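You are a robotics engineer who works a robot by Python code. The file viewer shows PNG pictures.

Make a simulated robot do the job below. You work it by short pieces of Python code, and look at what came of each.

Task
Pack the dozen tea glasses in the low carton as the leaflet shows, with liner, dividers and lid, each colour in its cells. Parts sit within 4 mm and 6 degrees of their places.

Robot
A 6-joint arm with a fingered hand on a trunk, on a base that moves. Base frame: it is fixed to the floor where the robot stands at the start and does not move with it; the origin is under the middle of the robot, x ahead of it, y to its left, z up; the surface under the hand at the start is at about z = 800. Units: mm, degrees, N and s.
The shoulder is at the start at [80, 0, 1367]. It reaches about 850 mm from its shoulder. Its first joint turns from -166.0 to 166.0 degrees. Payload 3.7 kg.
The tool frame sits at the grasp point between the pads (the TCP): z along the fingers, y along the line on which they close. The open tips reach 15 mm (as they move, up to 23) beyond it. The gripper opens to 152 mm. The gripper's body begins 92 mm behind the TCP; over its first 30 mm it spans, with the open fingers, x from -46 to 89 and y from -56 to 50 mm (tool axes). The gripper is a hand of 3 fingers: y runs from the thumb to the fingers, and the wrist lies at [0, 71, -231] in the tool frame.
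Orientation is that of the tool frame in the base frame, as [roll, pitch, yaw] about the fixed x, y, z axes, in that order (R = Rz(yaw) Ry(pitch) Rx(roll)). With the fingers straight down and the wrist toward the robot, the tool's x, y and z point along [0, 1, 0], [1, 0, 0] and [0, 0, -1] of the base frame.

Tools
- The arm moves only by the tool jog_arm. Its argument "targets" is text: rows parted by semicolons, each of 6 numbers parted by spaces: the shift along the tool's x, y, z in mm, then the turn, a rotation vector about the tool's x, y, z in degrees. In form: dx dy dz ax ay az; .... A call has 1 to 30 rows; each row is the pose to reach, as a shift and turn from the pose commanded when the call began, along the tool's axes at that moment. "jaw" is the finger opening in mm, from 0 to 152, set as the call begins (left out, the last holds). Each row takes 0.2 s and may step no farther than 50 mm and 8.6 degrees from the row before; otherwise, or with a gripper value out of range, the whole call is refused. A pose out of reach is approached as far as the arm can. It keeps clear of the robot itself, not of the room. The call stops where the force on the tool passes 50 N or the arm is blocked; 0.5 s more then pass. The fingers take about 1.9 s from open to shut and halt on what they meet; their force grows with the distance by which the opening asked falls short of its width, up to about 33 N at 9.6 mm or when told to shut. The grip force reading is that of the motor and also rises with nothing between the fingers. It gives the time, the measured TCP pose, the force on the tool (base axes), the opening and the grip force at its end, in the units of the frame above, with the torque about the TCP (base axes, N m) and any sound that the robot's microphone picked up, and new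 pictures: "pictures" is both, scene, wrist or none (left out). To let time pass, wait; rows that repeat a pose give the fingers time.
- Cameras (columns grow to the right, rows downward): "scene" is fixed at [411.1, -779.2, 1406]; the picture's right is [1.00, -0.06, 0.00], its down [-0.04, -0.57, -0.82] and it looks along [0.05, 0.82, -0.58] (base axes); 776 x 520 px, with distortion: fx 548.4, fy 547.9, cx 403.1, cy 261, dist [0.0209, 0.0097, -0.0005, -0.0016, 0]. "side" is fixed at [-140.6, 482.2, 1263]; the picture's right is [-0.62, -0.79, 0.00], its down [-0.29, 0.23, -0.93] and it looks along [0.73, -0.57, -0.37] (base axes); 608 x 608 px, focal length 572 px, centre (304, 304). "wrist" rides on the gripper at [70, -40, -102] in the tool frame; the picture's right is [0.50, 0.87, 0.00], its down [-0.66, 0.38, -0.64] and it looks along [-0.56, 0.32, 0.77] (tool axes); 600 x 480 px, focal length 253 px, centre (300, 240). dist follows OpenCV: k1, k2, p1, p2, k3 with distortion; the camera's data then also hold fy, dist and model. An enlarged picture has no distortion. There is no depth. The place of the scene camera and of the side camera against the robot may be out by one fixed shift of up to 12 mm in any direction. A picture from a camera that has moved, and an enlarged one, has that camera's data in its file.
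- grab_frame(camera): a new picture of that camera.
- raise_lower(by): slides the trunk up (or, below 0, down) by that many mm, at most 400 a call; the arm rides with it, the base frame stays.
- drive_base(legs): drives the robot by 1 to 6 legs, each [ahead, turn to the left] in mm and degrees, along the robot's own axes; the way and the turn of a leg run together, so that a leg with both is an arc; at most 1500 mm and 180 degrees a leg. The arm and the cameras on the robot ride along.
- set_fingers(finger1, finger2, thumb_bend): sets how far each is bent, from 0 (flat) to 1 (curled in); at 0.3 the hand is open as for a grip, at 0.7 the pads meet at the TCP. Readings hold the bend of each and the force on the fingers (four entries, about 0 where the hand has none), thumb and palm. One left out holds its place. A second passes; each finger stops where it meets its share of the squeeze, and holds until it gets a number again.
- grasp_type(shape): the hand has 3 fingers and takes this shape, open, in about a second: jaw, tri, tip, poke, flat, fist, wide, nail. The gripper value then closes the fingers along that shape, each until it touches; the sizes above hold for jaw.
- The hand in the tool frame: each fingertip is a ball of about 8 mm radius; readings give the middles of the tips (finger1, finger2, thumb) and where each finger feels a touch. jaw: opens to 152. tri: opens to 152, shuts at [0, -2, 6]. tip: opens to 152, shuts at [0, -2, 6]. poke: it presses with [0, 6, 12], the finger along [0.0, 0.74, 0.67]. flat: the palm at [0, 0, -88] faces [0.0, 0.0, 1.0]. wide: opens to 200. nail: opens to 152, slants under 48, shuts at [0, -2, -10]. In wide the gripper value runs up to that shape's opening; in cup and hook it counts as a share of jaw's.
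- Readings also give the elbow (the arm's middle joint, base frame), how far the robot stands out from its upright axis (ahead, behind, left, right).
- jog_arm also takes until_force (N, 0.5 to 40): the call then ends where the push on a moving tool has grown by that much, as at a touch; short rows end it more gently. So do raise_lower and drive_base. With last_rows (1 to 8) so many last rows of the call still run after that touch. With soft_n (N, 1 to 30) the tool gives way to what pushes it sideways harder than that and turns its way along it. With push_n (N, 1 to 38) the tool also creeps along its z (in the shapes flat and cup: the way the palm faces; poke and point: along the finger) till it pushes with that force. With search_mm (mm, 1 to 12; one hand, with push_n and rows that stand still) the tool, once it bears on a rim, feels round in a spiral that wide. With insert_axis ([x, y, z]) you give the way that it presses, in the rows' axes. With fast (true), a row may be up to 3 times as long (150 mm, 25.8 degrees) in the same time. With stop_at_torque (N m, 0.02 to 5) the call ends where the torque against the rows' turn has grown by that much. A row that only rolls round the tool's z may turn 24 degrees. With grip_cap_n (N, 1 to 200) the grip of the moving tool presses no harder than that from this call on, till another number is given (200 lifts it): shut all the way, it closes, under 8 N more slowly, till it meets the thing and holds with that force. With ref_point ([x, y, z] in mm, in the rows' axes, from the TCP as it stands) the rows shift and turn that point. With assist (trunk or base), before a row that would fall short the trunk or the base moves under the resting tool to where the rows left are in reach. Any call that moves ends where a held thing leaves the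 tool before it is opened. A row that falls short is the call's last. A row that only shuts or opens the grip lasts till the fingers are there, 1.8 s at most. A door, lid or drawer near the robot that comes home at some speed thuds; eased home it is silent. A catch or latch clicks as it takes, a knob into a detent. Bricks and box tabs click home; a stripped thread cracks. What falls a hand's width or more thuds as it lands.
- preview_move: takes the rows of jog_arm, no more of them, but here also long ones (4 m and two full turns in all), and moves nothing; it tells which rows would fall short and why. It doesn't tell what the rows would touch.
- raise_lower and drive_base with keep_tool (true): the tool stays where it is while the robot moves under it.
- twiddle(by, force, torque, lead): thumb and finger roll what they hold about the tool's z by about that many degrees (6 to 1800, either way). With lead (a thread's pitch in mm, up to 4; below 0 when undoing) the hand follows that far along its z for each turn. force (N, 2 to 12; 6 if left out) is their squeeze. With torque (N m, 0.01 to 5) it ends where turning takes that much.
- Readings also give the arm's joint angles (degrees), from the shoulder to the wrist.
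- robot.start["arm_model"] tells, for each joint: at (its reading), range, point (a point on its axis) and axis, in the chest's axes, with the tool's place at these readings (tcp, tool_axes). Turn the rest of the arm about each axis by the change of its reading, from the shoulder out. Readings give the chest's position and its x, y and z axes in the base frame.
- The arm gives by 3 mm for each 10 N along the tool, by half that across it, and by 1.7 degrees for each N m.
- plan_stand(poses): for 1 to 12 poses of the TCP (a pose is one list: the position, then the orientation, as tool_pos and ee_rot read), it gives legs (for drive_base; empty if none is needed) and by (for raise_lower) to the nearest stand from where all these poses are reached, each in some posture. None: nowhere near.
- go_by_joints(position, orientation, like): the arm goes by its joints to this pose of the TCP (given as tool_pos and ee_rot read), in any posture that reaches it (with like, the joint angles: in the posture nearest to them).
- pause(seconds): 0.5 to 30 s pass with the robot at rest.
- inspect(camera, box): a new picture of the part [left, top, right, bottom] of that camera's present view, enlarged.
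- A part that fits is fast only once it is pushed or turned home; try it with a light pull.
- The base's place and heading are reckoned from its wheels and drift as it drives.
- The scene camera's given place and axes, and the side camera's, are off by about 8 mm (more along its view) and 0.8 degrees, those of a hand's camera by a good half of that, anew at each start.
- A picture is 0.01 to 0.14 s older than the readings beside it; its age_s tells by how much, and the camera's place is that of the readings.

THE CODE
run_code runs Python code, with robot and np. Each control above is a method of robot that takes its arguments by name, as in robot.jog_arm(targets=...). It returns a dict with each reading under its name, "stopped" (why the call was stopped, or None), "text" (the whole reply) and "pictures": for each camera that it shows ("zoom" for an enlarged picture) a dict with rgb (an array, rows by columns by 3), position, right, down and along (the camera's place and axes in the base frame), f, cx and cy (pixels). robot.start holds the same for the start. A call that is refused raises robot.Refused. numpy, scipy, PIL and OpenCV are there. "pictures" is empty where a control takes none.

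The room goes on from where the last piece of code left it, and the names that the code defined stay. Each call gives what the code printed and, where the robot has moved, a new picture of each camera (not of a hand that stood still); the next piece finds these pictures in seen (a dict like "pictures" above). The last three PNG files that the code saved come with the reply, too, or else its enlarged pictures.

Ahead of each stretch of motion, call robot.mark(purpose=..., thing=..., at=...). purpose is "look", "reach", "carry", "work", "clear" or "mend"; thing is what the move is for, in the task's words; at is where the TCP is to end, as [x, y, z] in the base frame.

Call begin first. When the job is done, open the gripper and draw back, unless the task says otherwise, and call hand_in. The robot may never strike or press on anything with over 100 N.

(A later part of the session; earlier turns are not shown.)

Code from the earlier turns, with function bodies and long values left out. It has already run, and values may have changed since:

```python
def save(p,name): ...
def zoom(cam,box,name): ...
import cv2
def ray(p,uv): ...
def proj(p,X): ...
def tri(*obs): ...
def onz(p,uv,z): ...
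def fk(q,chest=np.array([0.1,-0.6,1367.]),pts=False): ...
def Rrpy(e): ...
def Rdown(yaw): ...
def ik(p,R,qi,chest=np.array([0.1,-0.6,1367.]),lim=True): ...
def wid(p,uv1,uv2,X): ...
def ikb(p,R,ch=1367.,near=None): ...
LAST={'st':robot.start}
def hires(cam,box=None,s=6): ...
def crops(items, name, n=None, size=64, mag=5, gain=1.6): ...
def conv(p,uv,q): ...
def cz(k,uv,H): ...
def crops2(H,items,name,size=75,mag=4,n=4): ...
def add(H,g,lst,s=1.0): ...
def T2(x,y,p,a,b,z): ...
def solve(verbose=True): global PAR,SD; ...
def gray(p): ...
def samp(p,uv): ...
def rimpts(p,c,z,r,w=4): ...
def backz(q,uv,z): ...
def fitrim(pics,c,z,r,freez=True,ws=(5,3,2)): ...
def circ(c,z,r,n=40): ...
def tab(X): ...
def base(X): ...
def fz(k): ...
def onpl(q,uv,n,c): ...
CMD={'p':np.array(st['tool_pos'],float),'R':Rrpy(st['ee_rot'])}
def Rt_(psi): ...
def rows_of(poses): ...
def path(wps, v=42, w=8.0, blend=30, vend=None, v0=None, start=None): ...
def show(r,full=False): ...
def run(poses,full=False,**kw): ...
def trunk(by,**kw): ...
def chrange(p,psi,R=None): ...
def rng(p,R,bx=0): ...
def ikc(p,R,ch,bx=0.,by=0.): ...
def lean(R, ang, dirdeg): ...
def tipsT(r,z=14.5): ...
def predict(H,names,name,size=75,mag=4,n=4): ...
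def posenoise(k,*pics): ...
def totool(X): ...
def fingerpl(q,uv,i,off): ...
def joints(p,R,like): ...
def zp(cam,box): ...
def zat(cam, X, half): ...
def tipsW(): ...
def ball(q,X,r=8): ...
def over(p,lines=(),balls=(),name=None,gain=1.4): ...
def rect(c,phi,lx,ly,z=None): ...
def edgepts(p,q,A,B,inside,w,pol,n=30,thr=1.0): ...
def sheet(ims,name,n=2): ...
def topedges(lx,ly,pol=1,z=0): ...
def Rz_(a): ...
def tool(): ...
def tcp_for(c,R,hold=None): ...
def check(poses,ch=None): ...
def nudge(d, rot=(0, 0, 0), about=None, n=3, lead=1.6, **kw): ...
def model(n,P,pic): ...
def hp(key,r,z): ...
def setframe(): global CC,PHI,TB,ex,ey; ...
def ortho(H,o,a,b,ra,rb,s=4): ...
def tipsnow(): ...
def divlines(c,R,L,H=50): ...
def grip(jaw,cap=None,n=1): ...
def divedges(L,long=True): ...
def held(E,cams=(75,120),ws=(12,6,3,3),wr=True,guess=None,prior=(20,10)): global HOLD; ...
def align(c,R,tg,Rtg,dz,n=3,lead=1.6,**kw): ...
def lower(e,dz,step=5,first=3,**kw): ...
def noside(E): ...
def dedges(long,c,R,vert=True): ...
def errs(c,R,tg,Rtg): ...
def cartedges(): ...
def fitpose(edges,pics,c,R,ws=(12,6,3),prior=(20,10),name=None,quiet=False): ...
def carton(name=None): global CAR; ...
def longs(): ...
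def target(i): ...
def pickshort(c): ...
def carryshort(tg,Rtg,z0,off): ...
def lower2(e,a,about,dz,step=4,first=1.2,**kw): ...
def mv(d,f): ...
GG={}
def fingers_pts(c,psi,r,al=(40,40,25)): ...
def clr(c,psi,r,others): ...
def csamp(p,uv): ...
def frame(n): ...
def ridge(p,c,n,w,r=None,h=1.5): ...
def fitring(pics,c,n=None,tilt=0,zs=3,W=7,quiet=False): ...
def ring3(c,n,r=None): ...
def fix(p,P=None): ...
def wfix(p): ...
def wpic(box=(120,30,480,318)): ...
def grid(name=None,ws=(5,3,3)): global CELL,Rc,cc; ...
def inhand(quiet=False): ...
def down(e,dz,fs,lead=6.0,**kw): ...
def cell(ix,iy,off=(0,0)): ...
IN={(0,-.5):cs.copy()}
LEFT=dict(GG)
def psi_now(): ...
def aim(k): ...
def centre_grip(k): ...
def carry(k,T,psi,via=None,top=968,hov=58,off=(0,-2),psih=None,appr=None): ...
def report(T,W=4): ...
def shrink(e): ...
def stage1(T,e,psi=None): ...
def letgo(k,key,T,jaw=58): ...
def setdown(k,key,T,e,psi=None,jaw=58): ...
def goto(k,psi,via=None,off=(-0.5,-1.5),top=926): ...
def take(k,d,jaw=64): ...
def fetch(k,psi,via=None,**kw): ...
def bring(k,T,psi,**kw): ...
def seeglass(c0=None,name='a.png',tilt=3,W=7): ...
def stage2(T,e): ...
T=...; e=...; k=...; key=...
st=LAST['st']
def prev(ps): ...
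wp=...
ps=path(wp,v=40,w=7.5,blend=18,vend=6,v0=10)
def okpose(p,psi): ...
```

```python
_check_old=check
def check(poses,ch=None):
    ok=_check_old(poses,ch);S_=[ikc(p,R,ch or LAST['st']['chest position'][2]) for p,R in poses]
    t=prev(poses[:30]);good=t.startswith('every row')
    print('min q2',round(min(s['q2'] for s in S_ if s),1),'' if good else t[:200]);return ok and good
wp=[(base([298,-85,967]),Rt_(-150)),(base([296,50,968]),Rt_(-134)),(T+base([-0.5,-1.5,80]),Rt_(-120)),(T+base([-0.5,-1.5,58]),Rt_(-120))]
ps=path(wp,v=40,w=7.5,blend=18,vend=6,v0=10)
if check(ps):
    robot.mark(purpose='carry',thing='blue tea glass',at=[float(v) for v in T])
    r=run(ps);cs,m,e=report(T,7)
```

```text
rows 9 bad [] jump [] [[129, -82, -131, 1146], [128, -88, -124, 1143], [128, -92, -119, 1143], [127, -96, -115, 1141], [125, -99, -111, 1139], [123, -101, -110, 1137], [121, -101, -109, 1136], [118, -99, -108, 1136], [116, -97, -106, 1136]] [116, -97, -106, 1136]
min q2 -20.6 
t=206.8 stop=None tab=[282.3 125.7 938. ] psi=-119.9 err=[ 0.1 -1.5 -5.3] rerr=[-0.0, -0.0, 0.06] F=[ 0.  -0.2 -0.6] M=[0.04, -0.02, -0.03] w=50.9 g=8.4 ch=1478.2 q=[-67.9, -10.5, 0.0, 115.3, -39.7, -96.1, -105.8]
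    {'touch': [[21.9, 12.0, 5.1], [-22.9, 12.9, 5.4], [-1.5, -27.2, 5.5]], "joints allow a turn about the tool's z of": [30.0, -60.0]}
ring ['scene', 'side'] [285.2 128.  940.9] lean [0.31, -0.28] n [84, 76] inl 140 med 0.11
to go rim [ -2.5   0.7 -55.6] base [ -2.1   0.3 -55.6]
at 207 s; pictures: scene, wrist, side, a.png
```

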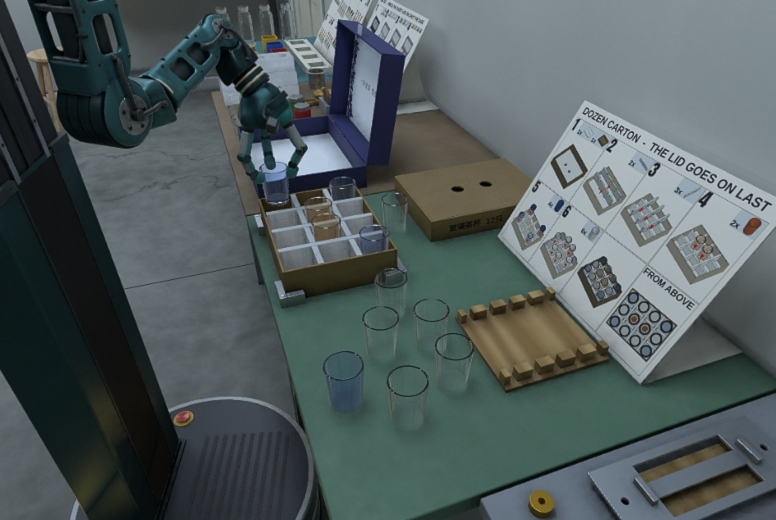

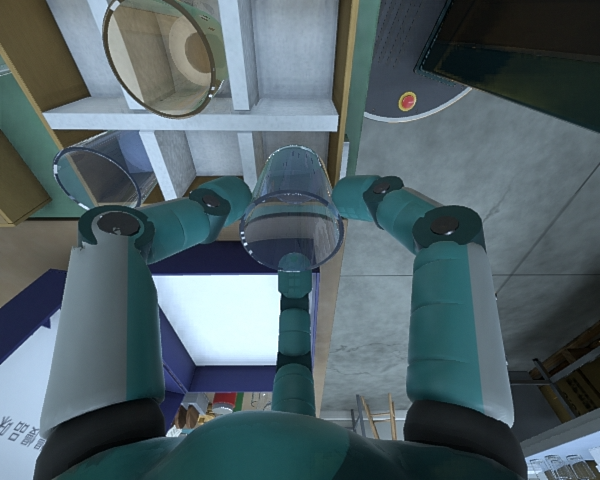

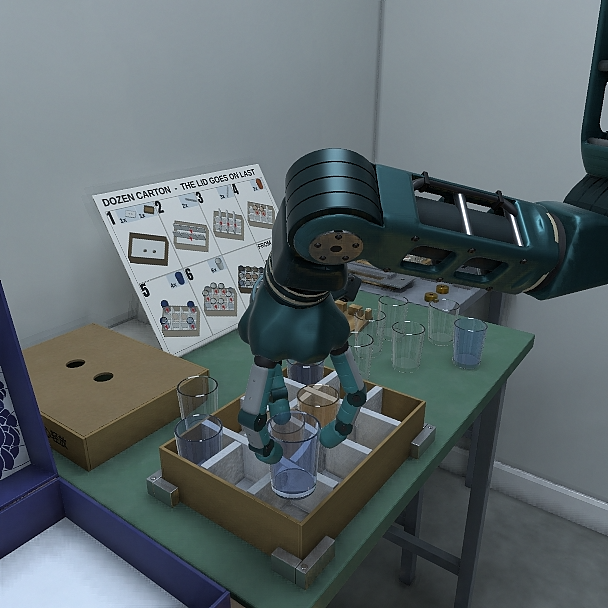

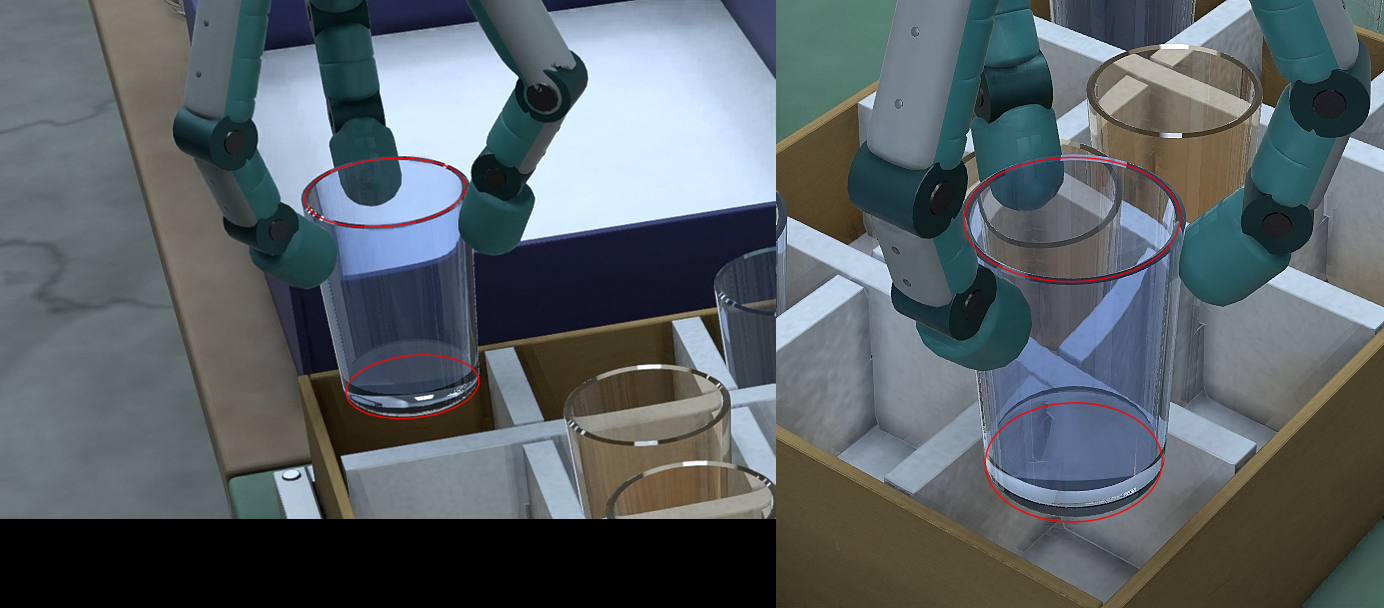

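```python
CMD['p']=CMD['p']+[0,0,-3]
def stage2(T,e):
    dz=max(-e[2],LAST['st']['tool_pos'][2]-884.6)+1.0;s=shrink(e);p0,R0=CMD['p'].copy(),CMD['R'].copy()
    ps=[(p0+base([s[0]*min(1,f*dz/4),s[1]*min(1,f*dz/4),-dz*f]),R0) for f in (0.35,0.65,0.85,1)]
    r=robot.jog_arm(targets=rows_of(ps),until_force=2.5)
    CMD['p']=ps[-1][0].copy()
    if r['stopped']: CMD['p'][2]=(CMD['p'][2]+1+r['tool_pos'][2])/2;r=dict(r);print('touch:',r['stopped'][:18])
    LAST['st']={k_:v for k_,v in r.items() if k_!='pictures'};print(f"t={r['time']} tab={tab(r['tool_pos'])} F={tab(r['force'])} ff={r['finger forces']}")
    return report(T)
def bring(k,T,psi,**kw):
    r=carry(k,T,psi,**kw)
    if r and not r['stopped'] and np.linalg.norm(np.array(r['tool_pos'])-CMD['p'])<9: return report(T,7)[2]
if setdown(k,key,T,e):
    k='b4';key=(-1,-1.5);T=cell(*key,off=(-0.6,-0.6));e=None
    if fetch(k,-176,via=(305,-100)): e=bring(k,T,-172,off=(-0.5,-1.5),top=958)
```

```text
t=208.5 stop=None tab=[281.4 127.1 892.8] psi=-119.9 err=[ 0.3 -0.3  0.1] rerr=[0.09, -0.05, 0.06] F=[-0.4 -0.7 -1.5] M=[0.03, 0.01, 0.0] w=50.0 g=8.0 ch=1478.2 q=[-68.5, -10.8, 0.0, 105.7, -39.5, -88.8, -99.0]
    {'touch': [[21.9, 12.8, 4.9], [-22.7, 12.4, 4.4], [-1.4, -27.3, 4.9]], "joints allow a turn about the tool's z of": [40.0, -60.0]}
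ring ['scene', 'side'] [282.8 129.7 895. ] lean [0.42, 0.22] n [64, 72] inl 101 med 0.11
to go rim [-0.1 -1.  -9.7] base [ 0.4 -0.7 -9.8]
touch: stopped in row 4: 
t=210.3 tab=[281.9 128.2 884.1] F=[ 0.2 -0.2  0.9] ff=[5.8, 6.5, 0.1, 0.0, 5.8, 0.0]
ring ['scene', 'side'] [283.5 130.2 885.4] lean [-0.02, 0.02] n [68, 73] inl 101 med 0.12
to go rim [-0.8 -1.5 -0.1] base [-0.8 -1.5 -0.1]
t=211.5 stop=None tab=[282.  128.1 883.8] psi=-119.9 err=[0.8 1.2 0.3] rerr=[0.09, -0.05, 0.06] F=[ 0.1  0.1 -0.8] M=[-0.03, -0.01, 0.02] w=57.9 g=0.0 ch=1478.2 q=[-68.4, -10.5, 0.0, 103.2, -39.6, -87.0, -97.7]
    {'mean force': [-0.3, 0.04, 0.38], "joints allow a turn about the tool's z of": [40.0, -60.0]}
    bend [0.55, 0.55, 0.55] ff [0.1, 0.0, 0.1, 0.0, 0.1, 0.0] tips [[31.7, 17.7, 6.3], [-31.0, 18.3, 5.5], [0.1, -37.5, 6.5]]
ring ['scene', 'side'] [283.3 130.3 885.3] lean [-0.1, 0.07] n [65, 82] inl 121 med 0.1
placed (-1, 1.5) [-0.   2.2 -0. ]
rows 16 bad [] jump [] [[105, -88, -99, 1136], [112, -92, -103, 1137], [118, -87, -109, 1143], [120, -79, -120, 1145], [117, -73, -132, 1141], [111, -69, -141, 1136], [101, -67, -143, 1137], [91, -64, -142, 1142]] [89, -62, -141, 1142]
min q2 -19.6 
t=215.2 stop=None tab=[ 286.9 -351.6  897.7] psi=-175.6 err=[2.  3.2 1.4] rerr=[0.11, -0.09, 0.36] F=[-0.7 -0.3  0.3] M=[-0.01, -0.01, -0.01] w=57.3 g=0.0 ch=1478.2 q=[35.6, 5.5, 0.0, 89.2, -23.9, -62.2, -141.0]
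    {"joints allow a turn about the tool's z of": [110.0, -20.0]}
ring ['wrist'] [ 284.7 -352.6  870.6] lean [0.0, 0.0] n [89] inl 73 med 0.1
to go [ -1.8  -3.1 -27.7]
t=216.3 stop=None tab=[ 284.2 -356.1  867.6] psi=-175.7 err=[ 0.6  0.9 -1.4] rerr=[0.1, 0.01, 0.26] F=[-0.  -0.1  0.4] M=[0.01, -0.0, 0.02] w=63.1 g=0.0 ch=1478.2 q=[36.3, 6.3, 0.0, 81.8, -25.2, -55.8, -138.5]
    {"joints allow a turn about the tool's z of": [320.0, -20.0]}
before grip [-0.74, -0.31, -2.52]
t=217.1 stop=None tab=[ 284.3 -356.1  867.5] psi=-175.6 err=[ 0.8  1.  -1.5] rerr=[0.1, 0.01, 0.36] F=[-0.6 -0.5 -0.2] M=[-0.04, 0.0, 0.01] w=51.1 g=8.0 ch=1478.2 q=[36.3, 6.2, 0.0, 81.8, -25.2, -55.7, -138.5]
    {'mean force': [0.15, -0.1, -0.15], 'touch': [[23.2, 13.0, 4.4], [-22.4, 14.0, 4.9], [1.6, -25.4, 5.2]], "joints allow a turn about the tool's z of": [320.0, -20.0]}
    bend [0.58, 0.58, 0.57] ff [5.4, 5.4, 0.0, 0.0, 4.8, 0.1] tips [[28.4, 15.8, 5.0], [-28.5, 16.5, 5.1], [0.0, -31.8, 5.4]]
in hand [-0.19, 0.1, -3.05] tilt tool [-0.28, -0.38] world [0.31, -0.46]
clearance 33.1
rows 12 bad [] jump [] [[85, -59, -140, 1142], [100, -72, -146, 1142], [112, -78, -140, 1135], [120, -84, -129, 1137], [124, -94, -114, 1141], [124, -100, -104, 1141]] [122, -99, -102, 1142]
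min q2 -17.1 
t=219.9 stop=None tab=[282.6 -77.6 941.9] psi=-171.8 err=[ 1.8 -0.2 -1.4] rerr=[0.01, -0.1, 0.16] F=[ 0.6  0.8 -1. ] M=[0.02, 0.01, 0.04] w=50.8 g=8.1 ch=1478.2 q=[-20.7, -16.9, 0.0, 121.4, -40.5, -98.7, -102.1]
    {'touch': [[22.7, 12.9, 4.7], [-22.0, 13.7, 4.7], [1.3, -26.2, 5.2]], "joints allow a turn about the tool's z of": [20.0, -20.0]}
ring ['scene', 'side'] [283.5 -74.3 945.9] lean [-0.06, -0.2] n [48, 79] inl 99 med 0.19
to go rim [ -2.2  -1.6 -60.6] base [ -2.3  -1.9 -60.6]
at 220 s; pictures: scene, wrist, side, b.png, a.png
```

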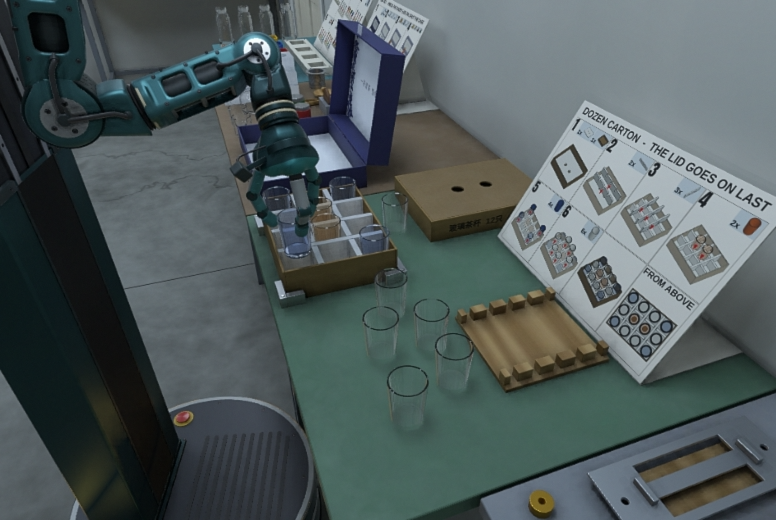

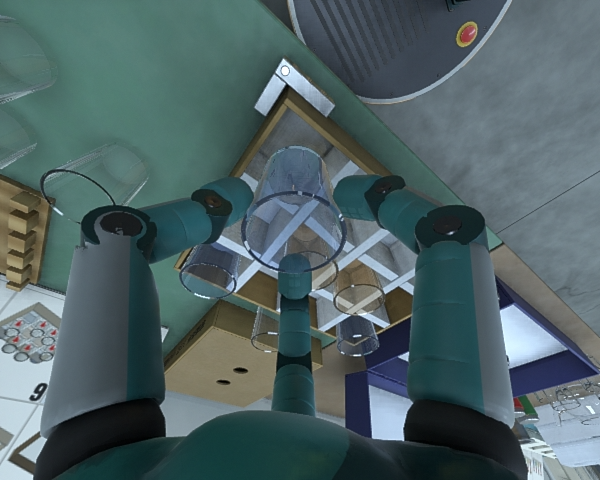

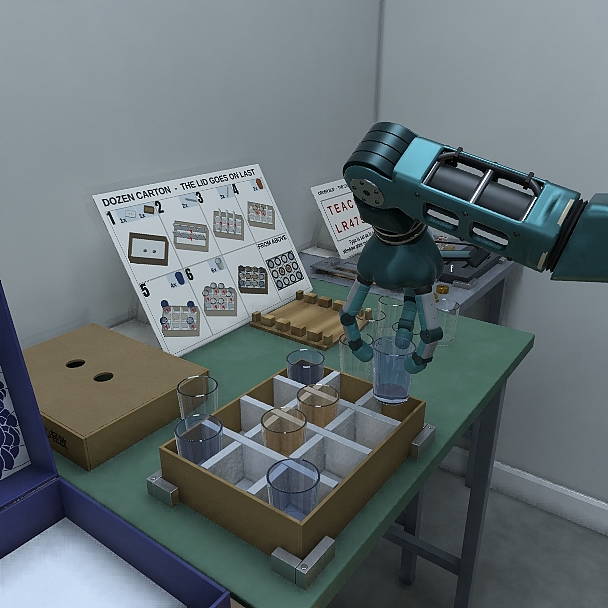

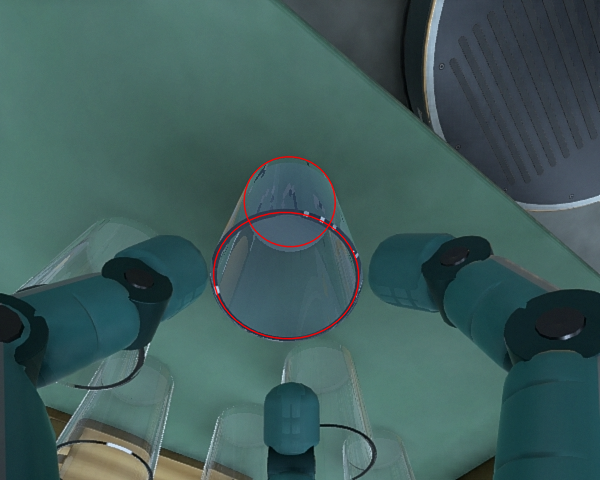

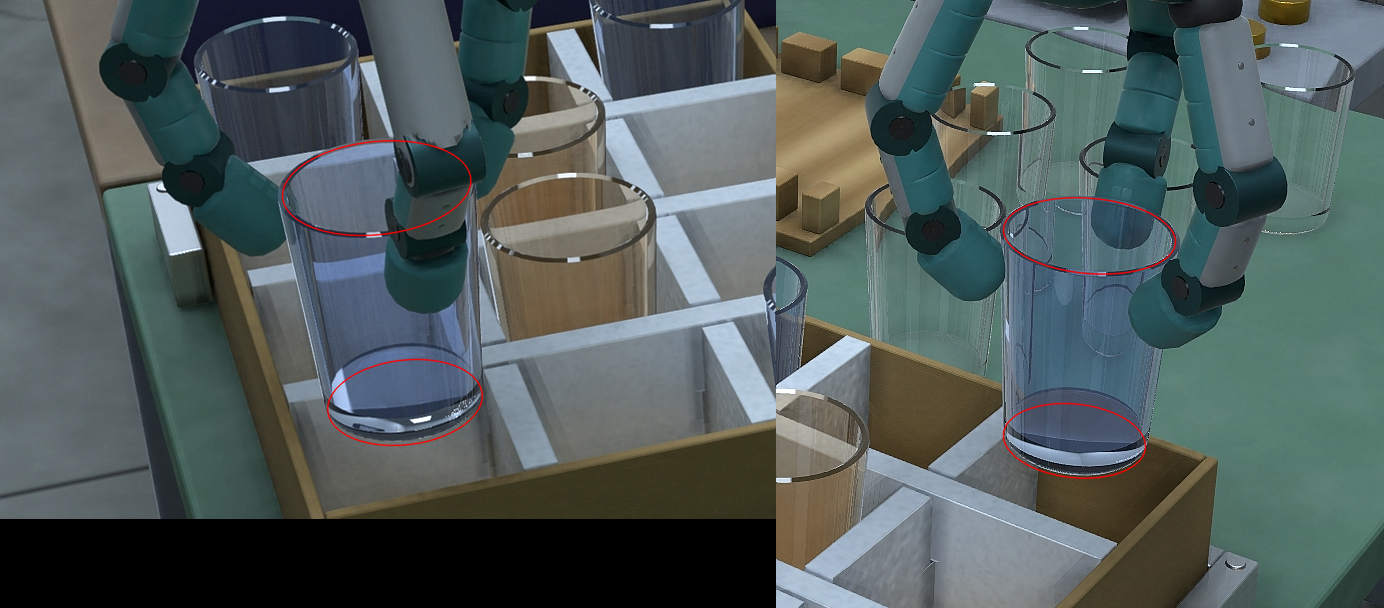

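```python
print(setdown(k,key,T,e))
def survey(name='b.png',keys=None):
    ps_=hires('scene',[255,170,400,262]);pd_=hires('side',[160,335,440,510]);L=[]
    for key_ in (keys or IN):
        c_,n_=fitring([ps_,pd_],IN[key_],tilt=3,W=4,quiet=True);L.append(ring3(c_,n_));print(key_,np.round(tab(c_-cell(*key_)),1).tolist(),'lean',np.round(np.degrees(tab(n_)[:2]),1).tolist(),'moved',np.linalg.norm(c_-IN[key_]).round(1))
    sheet([over(ps_,L),cv2.resize(over(pd_,L),None,fx=.6,fy=.6,interpolation=cv2.INTER_AREA)],name,1)
survey()
```

```text
t=221.4 stop=None tab=[279.9 -77.8 889.6] psi=-171.8 err=[ 0.6  0.9 -1.1] rerr=[0.01, -0.1, 0.16] F=[ 0.6 -0.1 -1.3] M=[-0.02, 0.01, 0.0] w=50.8 g=8.3 ch=1478.2 q=[-20.5, -17.5, 0.0, 110.4, -39.9, -89.7, -94.8]
    {'touch': [[23.4, 14.1, 5.1], [-21.7, 13.4, 4.7], [1.3, -25.4, 5.1]], "joints allow a turn about the tool's z of": [40.0, -20.0]}
ring ['scene', 'side'] [281.1 -75.7 893.6] lean [-0.15, -0.45] n [52, 83] inl 110 med 0.13
to go rim [ 0.2 -0.3 -8.3] base [-0.  -0.8 -8.3]
t=222.5 tab=[279.7 -77.1 881.7] F=[ 0.2 -0.1  0.5] ff=[5.7, 5.8, 0.0, 0.0, 5.1, 0.1]
ring ['scene', 'side'] [281.1 -74.8 885.4] lean [-0.23, -0.43] n [48, 80] inl 106 med 0.14
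to go rim [ 0.2 -1.1 -0.1] base [-0.1 -1.6 -0.1]
t=223.8 stop=None tab=[279.4 -77.2 881.5] psi=-171.8 err=[0.2 1.8 0.1] rerr=[0.01, -0.1, 0.16] F=[ 0.6 -0.7  0.9] M=[-0.04, 0.02, -0.01] w=59.0 g=0.0 ch=1478.2 q=[-20.5, -17.4, 0.0, 108.6, -39.9, -88.4, -93.6]
    {'mean force': [-0.01, -0.02, 0.15], "joints allow a turn about the tool's z of": [40.0, -20.0]}
    bend [0.55, 0.55, 0.54] ff [0.1, 0.0, 0.1, 0.0, 0.1, 0.0] tips [[31.5, 18.3, 6.1], [-30.2, 18.7, 5.5], [-0.3, -37.3, 6.1]]
ring ['scene', 'side'] [280.9 -74.7 885.3] lean [-0.27, -0.02] n [54, 78] inl 116 med 0.17
placed (-1, -1.5) [-1.   0.6 -0. ]
True
(0, -0.5) [-1.0, 0.3, 0.0] lean [-0.1, 0.0] moved 0.1
(0, 0.5) [-0.0, -0.4, -0.1] lean [-0.2, -0.1] moved 0.2
(1, 1.5) [-0.9, 1.2, 0.1] lean [-0.2, 0.1] moved 0.1
(1, -1.5) [1.3, -0.6, 0.1] lean [-0.0, 0.0] moved 0.1
(-1, 1.5) [-1.7, 4.4, 2.3] lean [-0.0, -0.2] moved 3.6
(-1, -1.5) [-1.0, 0.7, 0.0] lean [-0.2, 0.0] moved 0.1
at 224 s; pictures: scene, wrist, side, a.png, b.png
```

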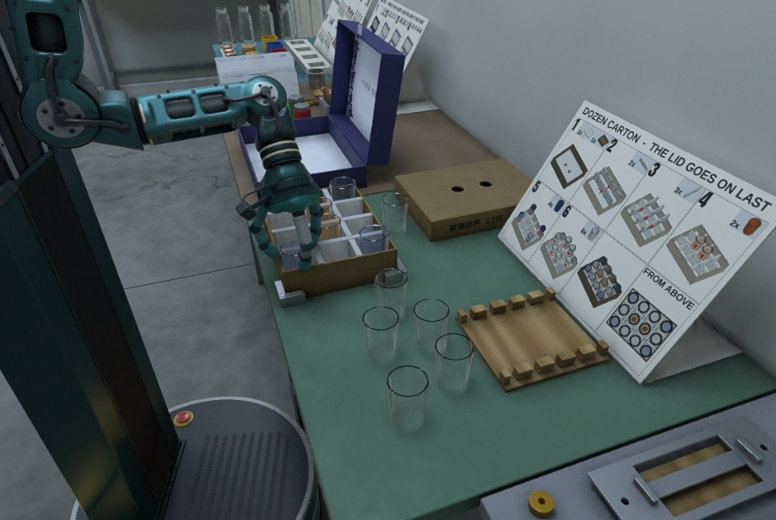

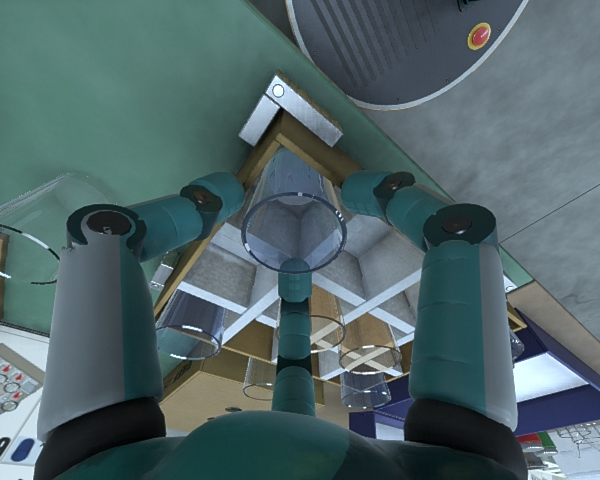

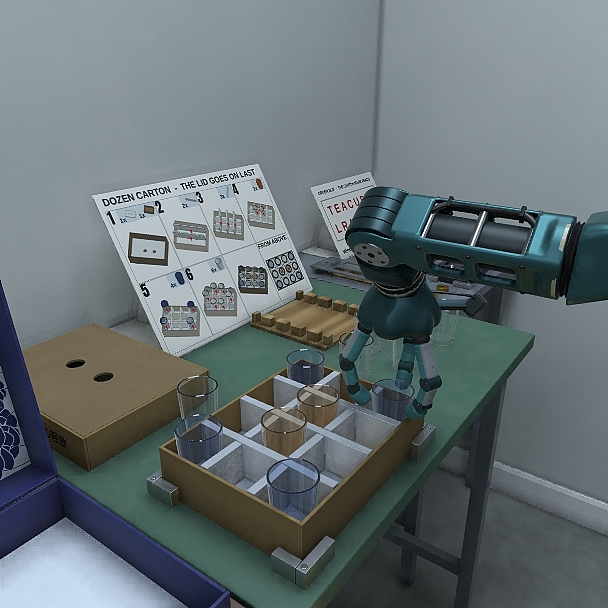

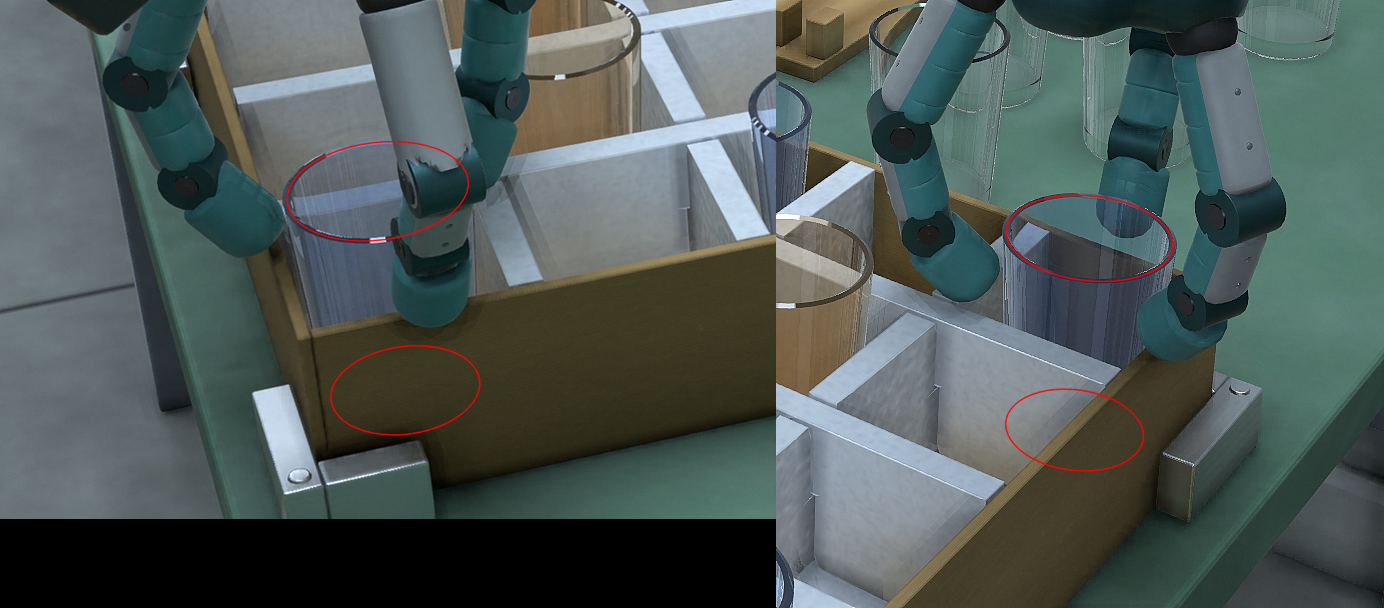

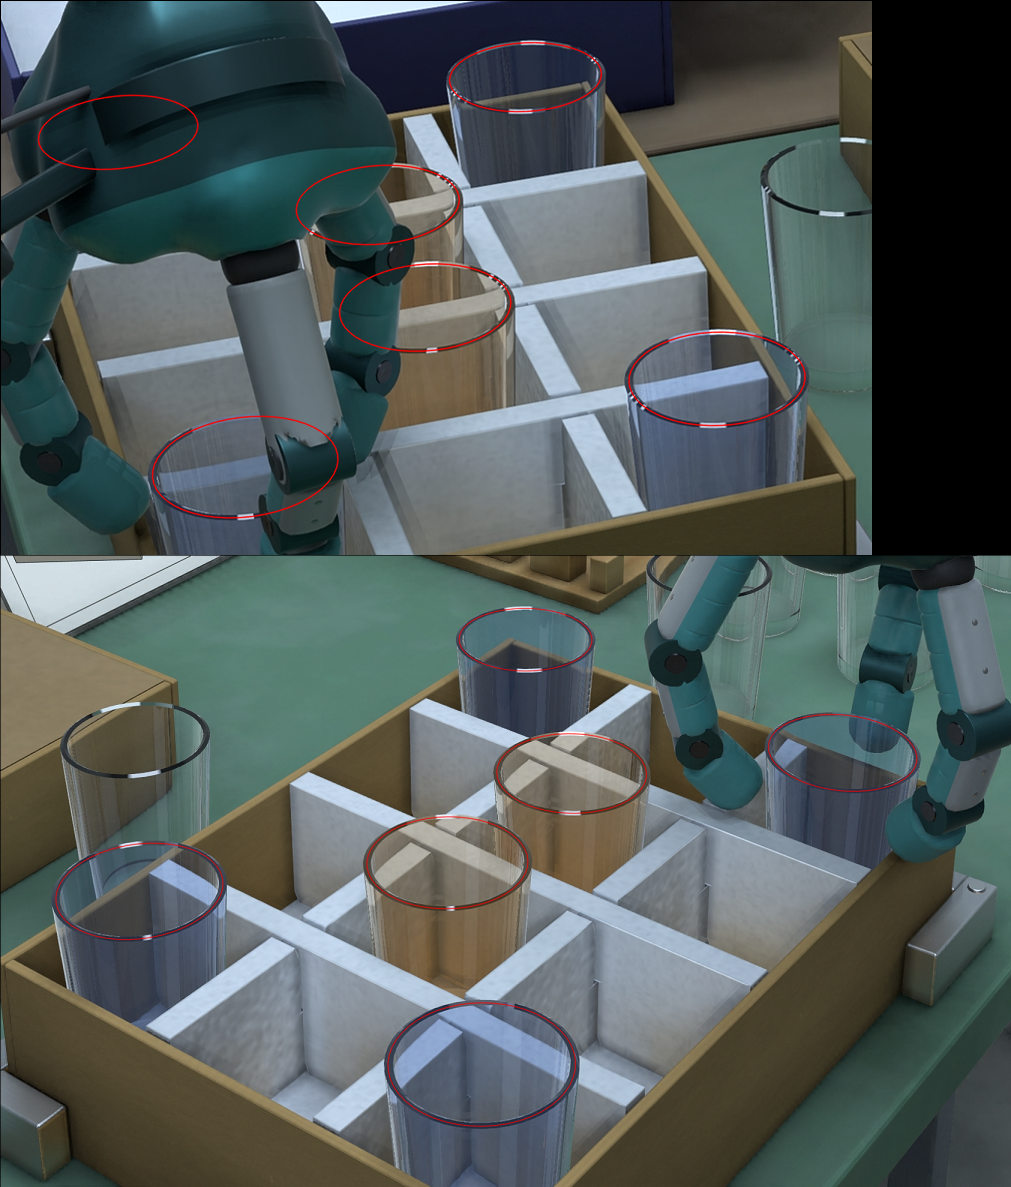

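```python
k='c2';key=(1,-.5);T=cell(*key,off=(0.4,-0.4));e=None
print([(psi,clr(GG[k],psi,41,[v for kk,v in LEFT.items() if kk!=k])) for psi in(-160,-150,-140)],clr(T,-105,37,IN.values()))
if fetch(k,-145): e=bring(k,T,-106,off=(-0.5,-1.5),top=970,psih=-112)
survey('c.png',[(-1,1.5)])
```

```text
[(-160, np.float64(14.7)), (-150, np.float64(16.8)), (-140, np.float64(21.3))] 11.7
rows 9 bad [] jump [] [[110, -89, -94, 1142], [113, -92, -97, 1142], [115, -91, -103, 1140], [114, -86, -114, 1137], [110, -79, -124, 1135], [105, -72, -134, 1135], [99, -68, -141, 1137], [95, -64, -143, 1138], [93, -62, -142, 1138]] [93, -62, -142, 1138]
min q2 -17.7 
t=226.1 stop=None tab=[ 406.3 -195.3  894.9] psi=-144.9 err=[-0.8  1.6 -1.4] rerr=[0.05, 0.28, 0.06] F=[-0.2 -0.   0.5] M=[-0.03, 0.02, -0.01] w=60.0 g=0.1 ch=1478.2 q=[5.4, 2.4, 0.0, 92.4, -23.5, -62.0, -141.8]
    {"joints allow a turn about the tool's z of": [100.0, -20.0]}
ring ['wrist'] [ 404.8 -195.8  871.2] lean [0.0, 0.0] n [87] inl 75 med 0.11
to go [ -0.2  -2.2 -24.3]
t=227.1 stop=None tab=[ 406.7 -196.4  872.3] psi=-144.9 err=[-0.3  1.6 -0.1] rerr=[-0.03, 0.22, 0.06] F=[ 0.2 -0.7 -0.2] M=[-0.03, 0.02, -0.01] w=65.8 g=0.0 ch=1478.2 q=[5.7, 2.7, 0.0, 87.0, -24.6, -57.2, -139.6]
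    {"joints allow a turn about the tool's z of": [130.0, -20.0]}
before grip [0.61, -0.76, 1.3]
t=228.2 stop=None tab=[ 406.7 -196.4  872.1] psi=-144.9 err=[-0.3  1.6 -0.3] rerr=[-0.03, 0.22, 0.06] F=[ 0.5  0.6 -0.1] M=[-0.02, 0.02, 0.02] w=51.6 g=8.2 ch=1478.2 q=[5.7, 2.7, 0.0, 87.0, -24.6, -57.2, -139.6]
    {'mean force': [-0.44, 0.01, 0.21], 'touch': [[23.2, 13.2, 5.2], [-21.8, 14.3, 5.8], [1.4, -26.5, 5.0]], "joints allow a turn about the tool's z of": [130.0, -20.0]}
    bend [0.58, 0.58, 0.56] ff [6.3, 5.6, 0.0, 0.1, 5.4, 0.0] tips [[27.4, 15.2, 4.1], [-28.7, 15.6, 4.4], [0.3, -32.5, 5.0]]
in hand [0.9, -0.15, 0.18] tilt tool [-0.49, -0.01] world [0.63, 0.3]
clearance 11.2
rows 10 bad [] jump [] [[91, -60, -141, 1139], [97, -66, -144, 1138], [105, -74, -147, 1139], [110, -76, -149, 1138], [112, -77, -150, 1136], [114, -77, -151, 1136], [114, -77, -151, 1136], [113, -76, -152, 1136], [111, -71, -155, 1135], [110, -69, -157, 1135]] [110, -69, -157, 1135]
min q2 -3.5 
t=230.7 stop=None tab=[417.   -6.2 941.9] psi=-105.8 err=[-0.8  4.2 -1.4] rerr=[-0.0, -0.0, 0.16] F=[-0.7 -0.5 -0.9] M=[0.02, -0.02, -0.01] w=52.0 g=7.8 ch=1478.2 q=[-23.3, -3.7, 0.0, 109.7, -15.5, -68.9, -156.3]
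    {'touch': [[23.4, 13.2, 4.5], [-21.9, 12.8, 5.5], [0.1, -26.0, 5.2]], "joints allow a turn about the tool's z of": [80.0, -10.0]}
ring ['scene', 'side'] [417.6  -6.4 943.2] lean [0.21, -0.61] n [66, 55] inl 86 med 0.17
to go rim [  0.8  -2.4 -57.9] base [  1.   -3.2 -57.9]
(-1, 1.5) [0.0, 2.2, 0.0] lean [-0.1, 0.1] moved 0.0
at 231 s; pictures: scene, wrist, side, b.png, a.png, c.png
```

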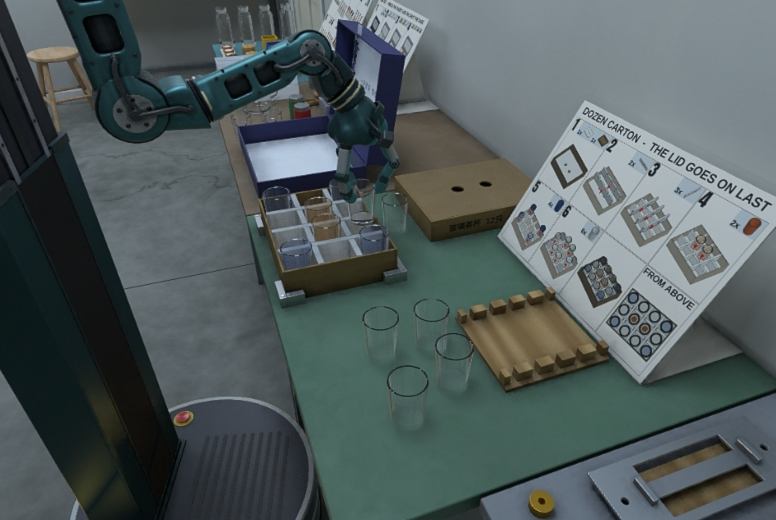

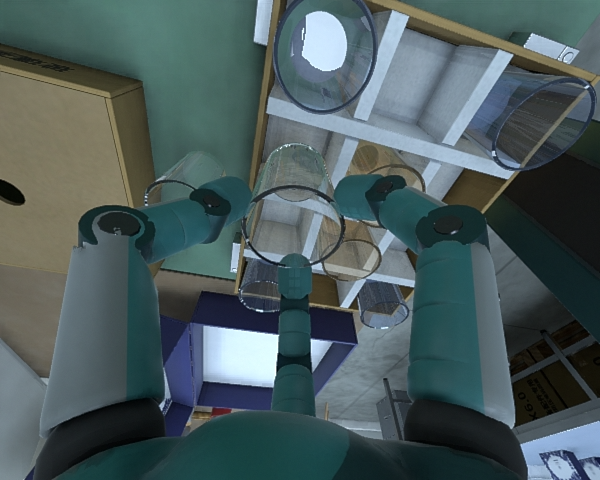

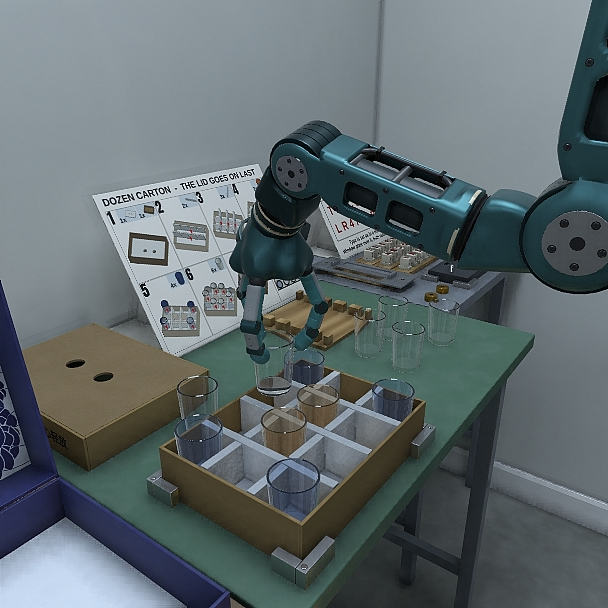

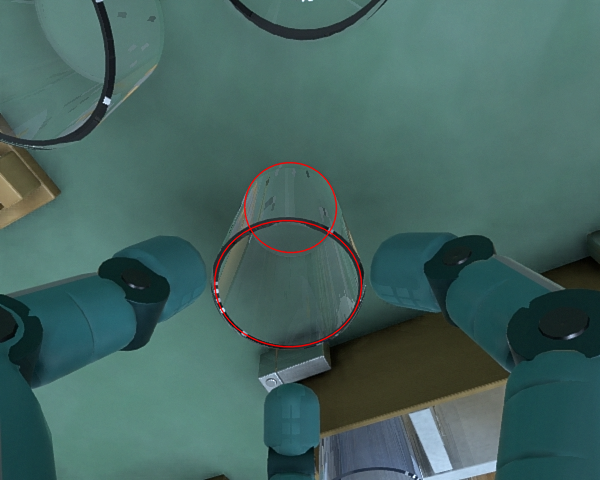

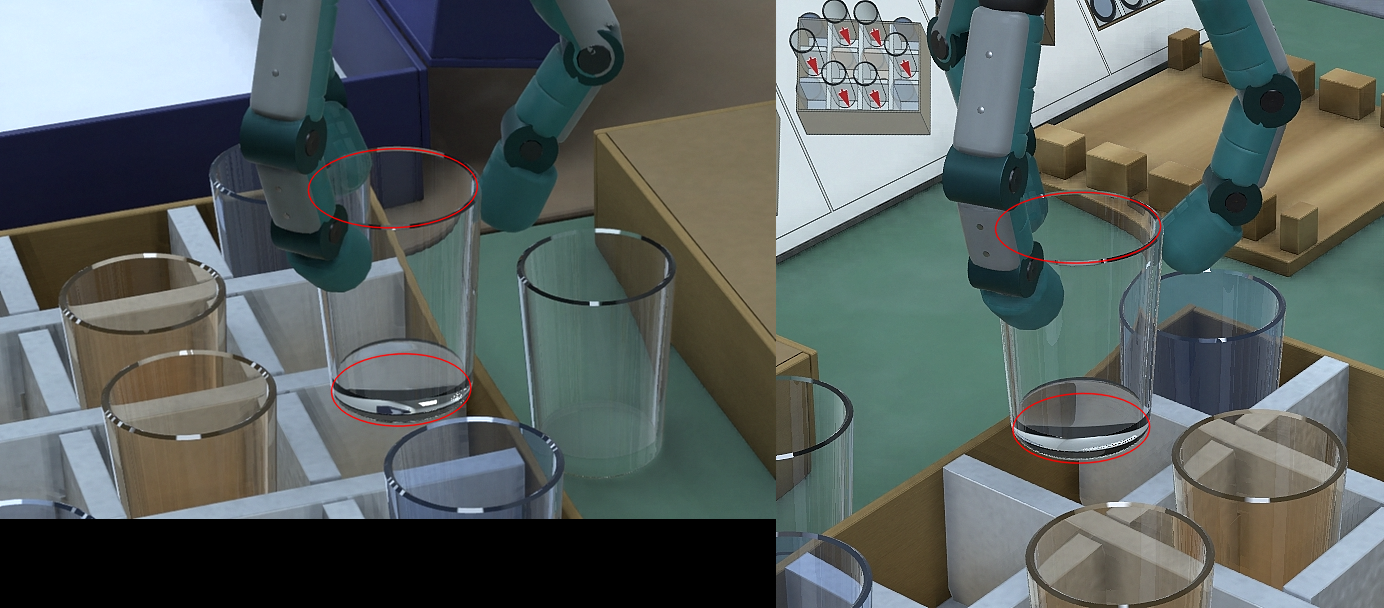

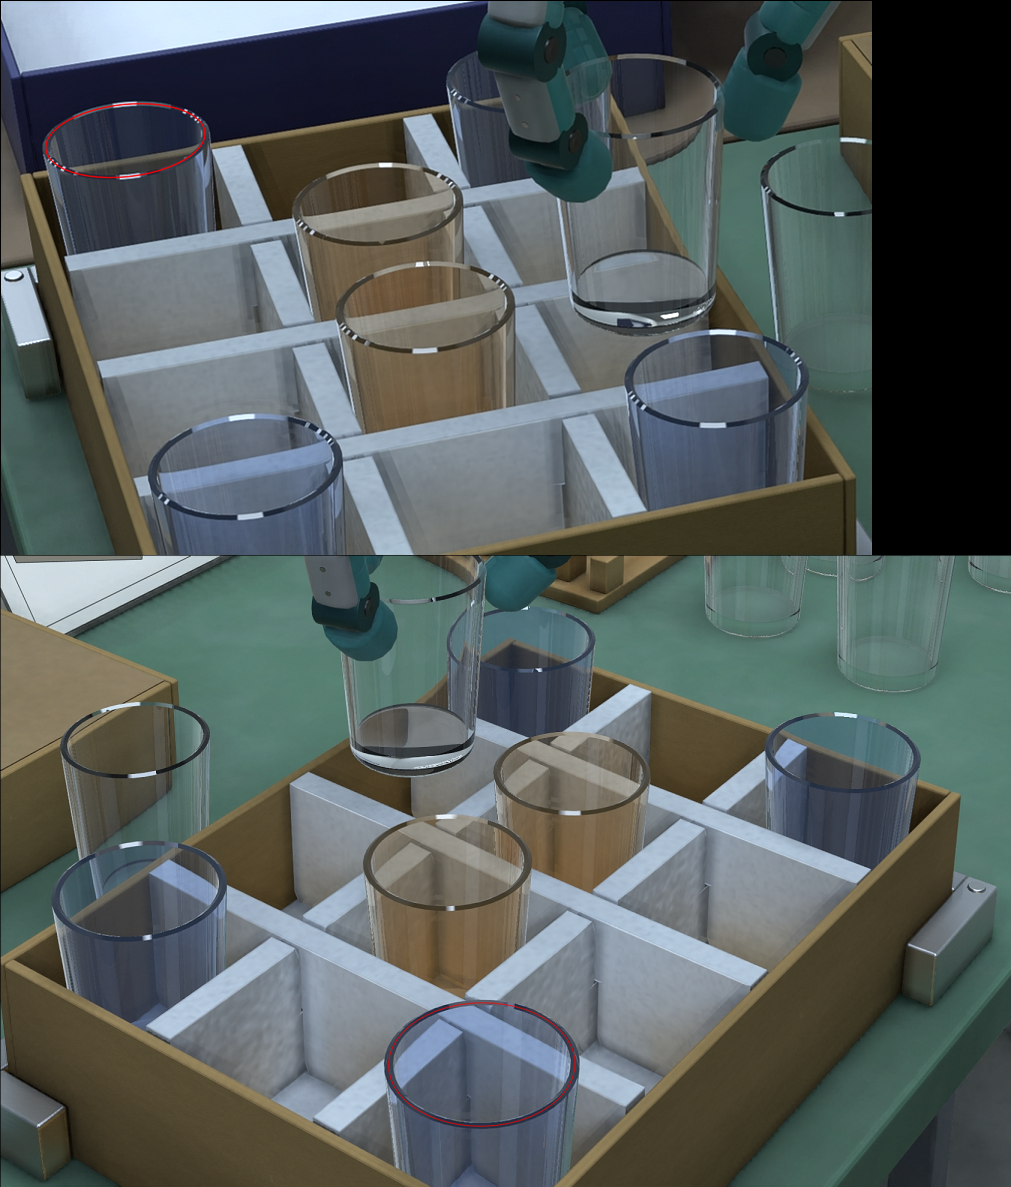

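```python
CMD['p']=CMD['p']+base([0,1.5,-0.5])
if setdown(k,key,T,np.array([0.9,-2.7,-57.9])):
    k='c3';key=(-1,-.5);T=cell(*key,off=(-0.4,-0.4));e=None
    print([(psi,clr(GG[k],psi,41,[v for kk,v in LEFT.items() if kk!=k])) for psi in(-170,-160,-150)],[(psi,clr(T,psi,37,IN.values())) for psi in(-135,-140,-145)])
    if fetch(k,-158): e=bring(k,T,-140,off=(-0.5,-1.5),top=970,psih=-144,via=(325,-130))
```

```text
t=232.4 stop=None tab=[418.7  -9.7 892.9] psi=-105.8 err=[0.3 0.9 0. ] rerr=[-0.0, -0.0, 0.16] F=[ 0.5  1.1 -1.2] M=[-0.01, 0.02, 0.0] w=51.6 g=8.0 ch=1478.2 q=[-22.8, -4.2, 0.0, 99.5, -16.7, -58.4, -153.5]
    {'touch': [[23.0, 13.2, 5.3], [-21.9, 13.2, 4.6], [0.8, -25.9, 5.4]], "joints allow a turn about the tool's z of": [100.0, -10.0]}
ring ['scene', 'side'] [419.1 -10.  893.1] lean [-0.54, -0.42] n [47, 59] inl 79 med 0.19
to go rim [-0.7  1.2 -7.8] base [-1.4  0.6 -7.8]
t=233.7 tab=[419.1 -10.  886. ] F=[-0.2  0.3  1. ] ff=[5.9, 4.5, 0.0, 0.0, 5.6, 0.1]
ring ['scene', 'side'] [419.1  -8.7 885.4] lean [-0.15, 0.01] n [64, 58] inl 93 med 0.1
to go rim [-0.8 -0.2 -0.1] base [-1.  -0.2 -0.1]
t=234.8 stop=None tab=[418.9 -10.  883.6] psi=-105.8 err=[1.2 0.3 0. ] rerr=[-0.0, -0.0, 0.16] F=[-0.1  0.  -0.6] M=[0.01, -0.02, 0.01] w=58.2 g=0.1 ch=1478.2 q=[-22.8, -3.9, 0.0, 97.1, -17.1, -56.4, -152.8]
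    {'mean force': [-0.18, 0.11, 0.62], "joints allow a turn about the tool's z of": [100.0, -10.0]}
    bend [0.56, 0.56, 0.55] ff [0.1, 0.0, 0.1, 0.1, 0.1, 0.1] tips [[31.5, 18.8, 6.4], [-31.2, 18.0, 4.8], [0.3, -36.2, 4.6]]
ring ['scene', 'side'] [419.3  -8.7 885.3] lean [-0.09, -0.01] n [72, 67] inl 112 med 0.11
placed (1, -0.5) [ 1.3 -0.2  0. ]
[(-170, np.float64(19.3)), (-160, np.float64(27.4)), (-150, np.float64(24.7))] [(-135, np.float64(11.1)), (-140, np.float64(7.8)), (-145, np.float64(4.2))]
rows 12 bad [] jump [] [[98, -58, -153, 1135], [105, -63, -156, 1135], [107, -65, -154, 1135], [106, -66, -152, 1135], [100, -65, -148, 1137], [93, -63, -145, 1140]] [91, -61, -144, 1140]
min q2 -5.5 
t=237.7 stop=None tab=[ 362.3 -283.9  897.5] psi=-157.6 err=[ 1.3 -1.3  1.2] rerr=[0.05, 0.13, 0.36] F=[-0.   0.2 -0.2] M=[0.0, 0.0, 0.0] w=57.3 g=0.2 ch=1478.2 q=[20.8, 4.5, 0.0, 90.2, -22.1, -61.0, -144.3]
    {"joints allow a turn about the tool's z of": [110.0, -20.0]}
ring ['wrist'] [ 359.9 -282.6  872.3] lean [0.0, 0.0] n [90] inl 73 med 0.11
to go [ -1.4  -0.6 -25.8]
t=238.8 stop=None tab=[ 361.2 -282.6  869.9] psi=-157.5 err=[ 0.9  0.3 -1. ] rerr=[0.05, 0.13, 0.46] F=[-0.3 -0.5 -0.1] M=[0.02, -0.02, 0.01] w=63.7 g=0.1 ch=1478.2 q=[20.9, 4.7, 0.0, 84.1, -23.5, -55.4, -141.8]
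    {"joints allow a turn about the tool's z of": [330.0, -20.0]}
before grip [0.51, -0.68, -0.99]
t=239.8 stop=None tab=[ 360.9 -282.5  869.6] psi=-157.5 err=[ 0.6  0.4 -1.3] rerr=[0.05, 0.13, 0.46] F=[-0.2 -0.2  0.1] M=[0.01, -0.03, 0.0] w=50.4 g=8.1 ch=1478.2 q=[20.9, 4.7, 0.0, 84.1, -23.5, -55.4, -141.8]
    {'mean force': [-0.03, -0.05, -0.13], 'touch': [[22.0, 11.5, 5.7], [-23.4, 12.4, 4.6], [-0.4, -27.0, 4.2]], "joints allow a turn about the tool's z of": [330.0, -20.0]}
    bend [0.58, 0.58, 0.56] ff [6.0, 6.2, 0.1, 0.0, 6.7, 0.0] tips [[26.6, 16.5, 6.4], [-27.4, 15.4, 5.0], [0.0, -31.8, 6.3]]
in hand [-0.33, -1.15, -1.47] tilt tool [-0.35, 0.22] world [0.37, 0.28]
clearance 12.2
rows 12 bad [] jump [] [[88, -59, -143, 1140], [104, -73, -149, 1141], [116, -79, -145, 1135], [124, -84, -135, 1137], [129, -91, -121, 1143], [127, -93, -112, 1146]] [124, -90, -112, 1147]
min q2 -21.0 
t=242.7 stop=None tab=[280.7  -8.7 944.7] psi=-139.8 err=[-0.8  0.8  1.4] rerr=[-0.22, -0.05, 0.16] F=[ 0.3  1.3 -0.9] M=[-0.02, -0.02, -0.02] w=50.1 g=7.8 ch=1478.2 q=[-39.5, -21.1, 0.0, 124.8, -38.2, -90.2, -111.5]
    {'touch': [[22.6, 12.5, 4.9], [-22.9, 12.0, 5.5], [0.3, -28.2, 5.1]], "joints allow a turn about the tool's z of": [30.0, -10.0]}
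ring ['scene', 'side'] [282.   -7.2 946.8] lean [0.67, 0.06] n [36, 86] inl 95 med 0.19
to go rim [  0.   -0.7 -61.5] base [  0.8  -0.6 -61.5]
at 243 s; pictures: scene, wrist, side, b.png, a.png
```

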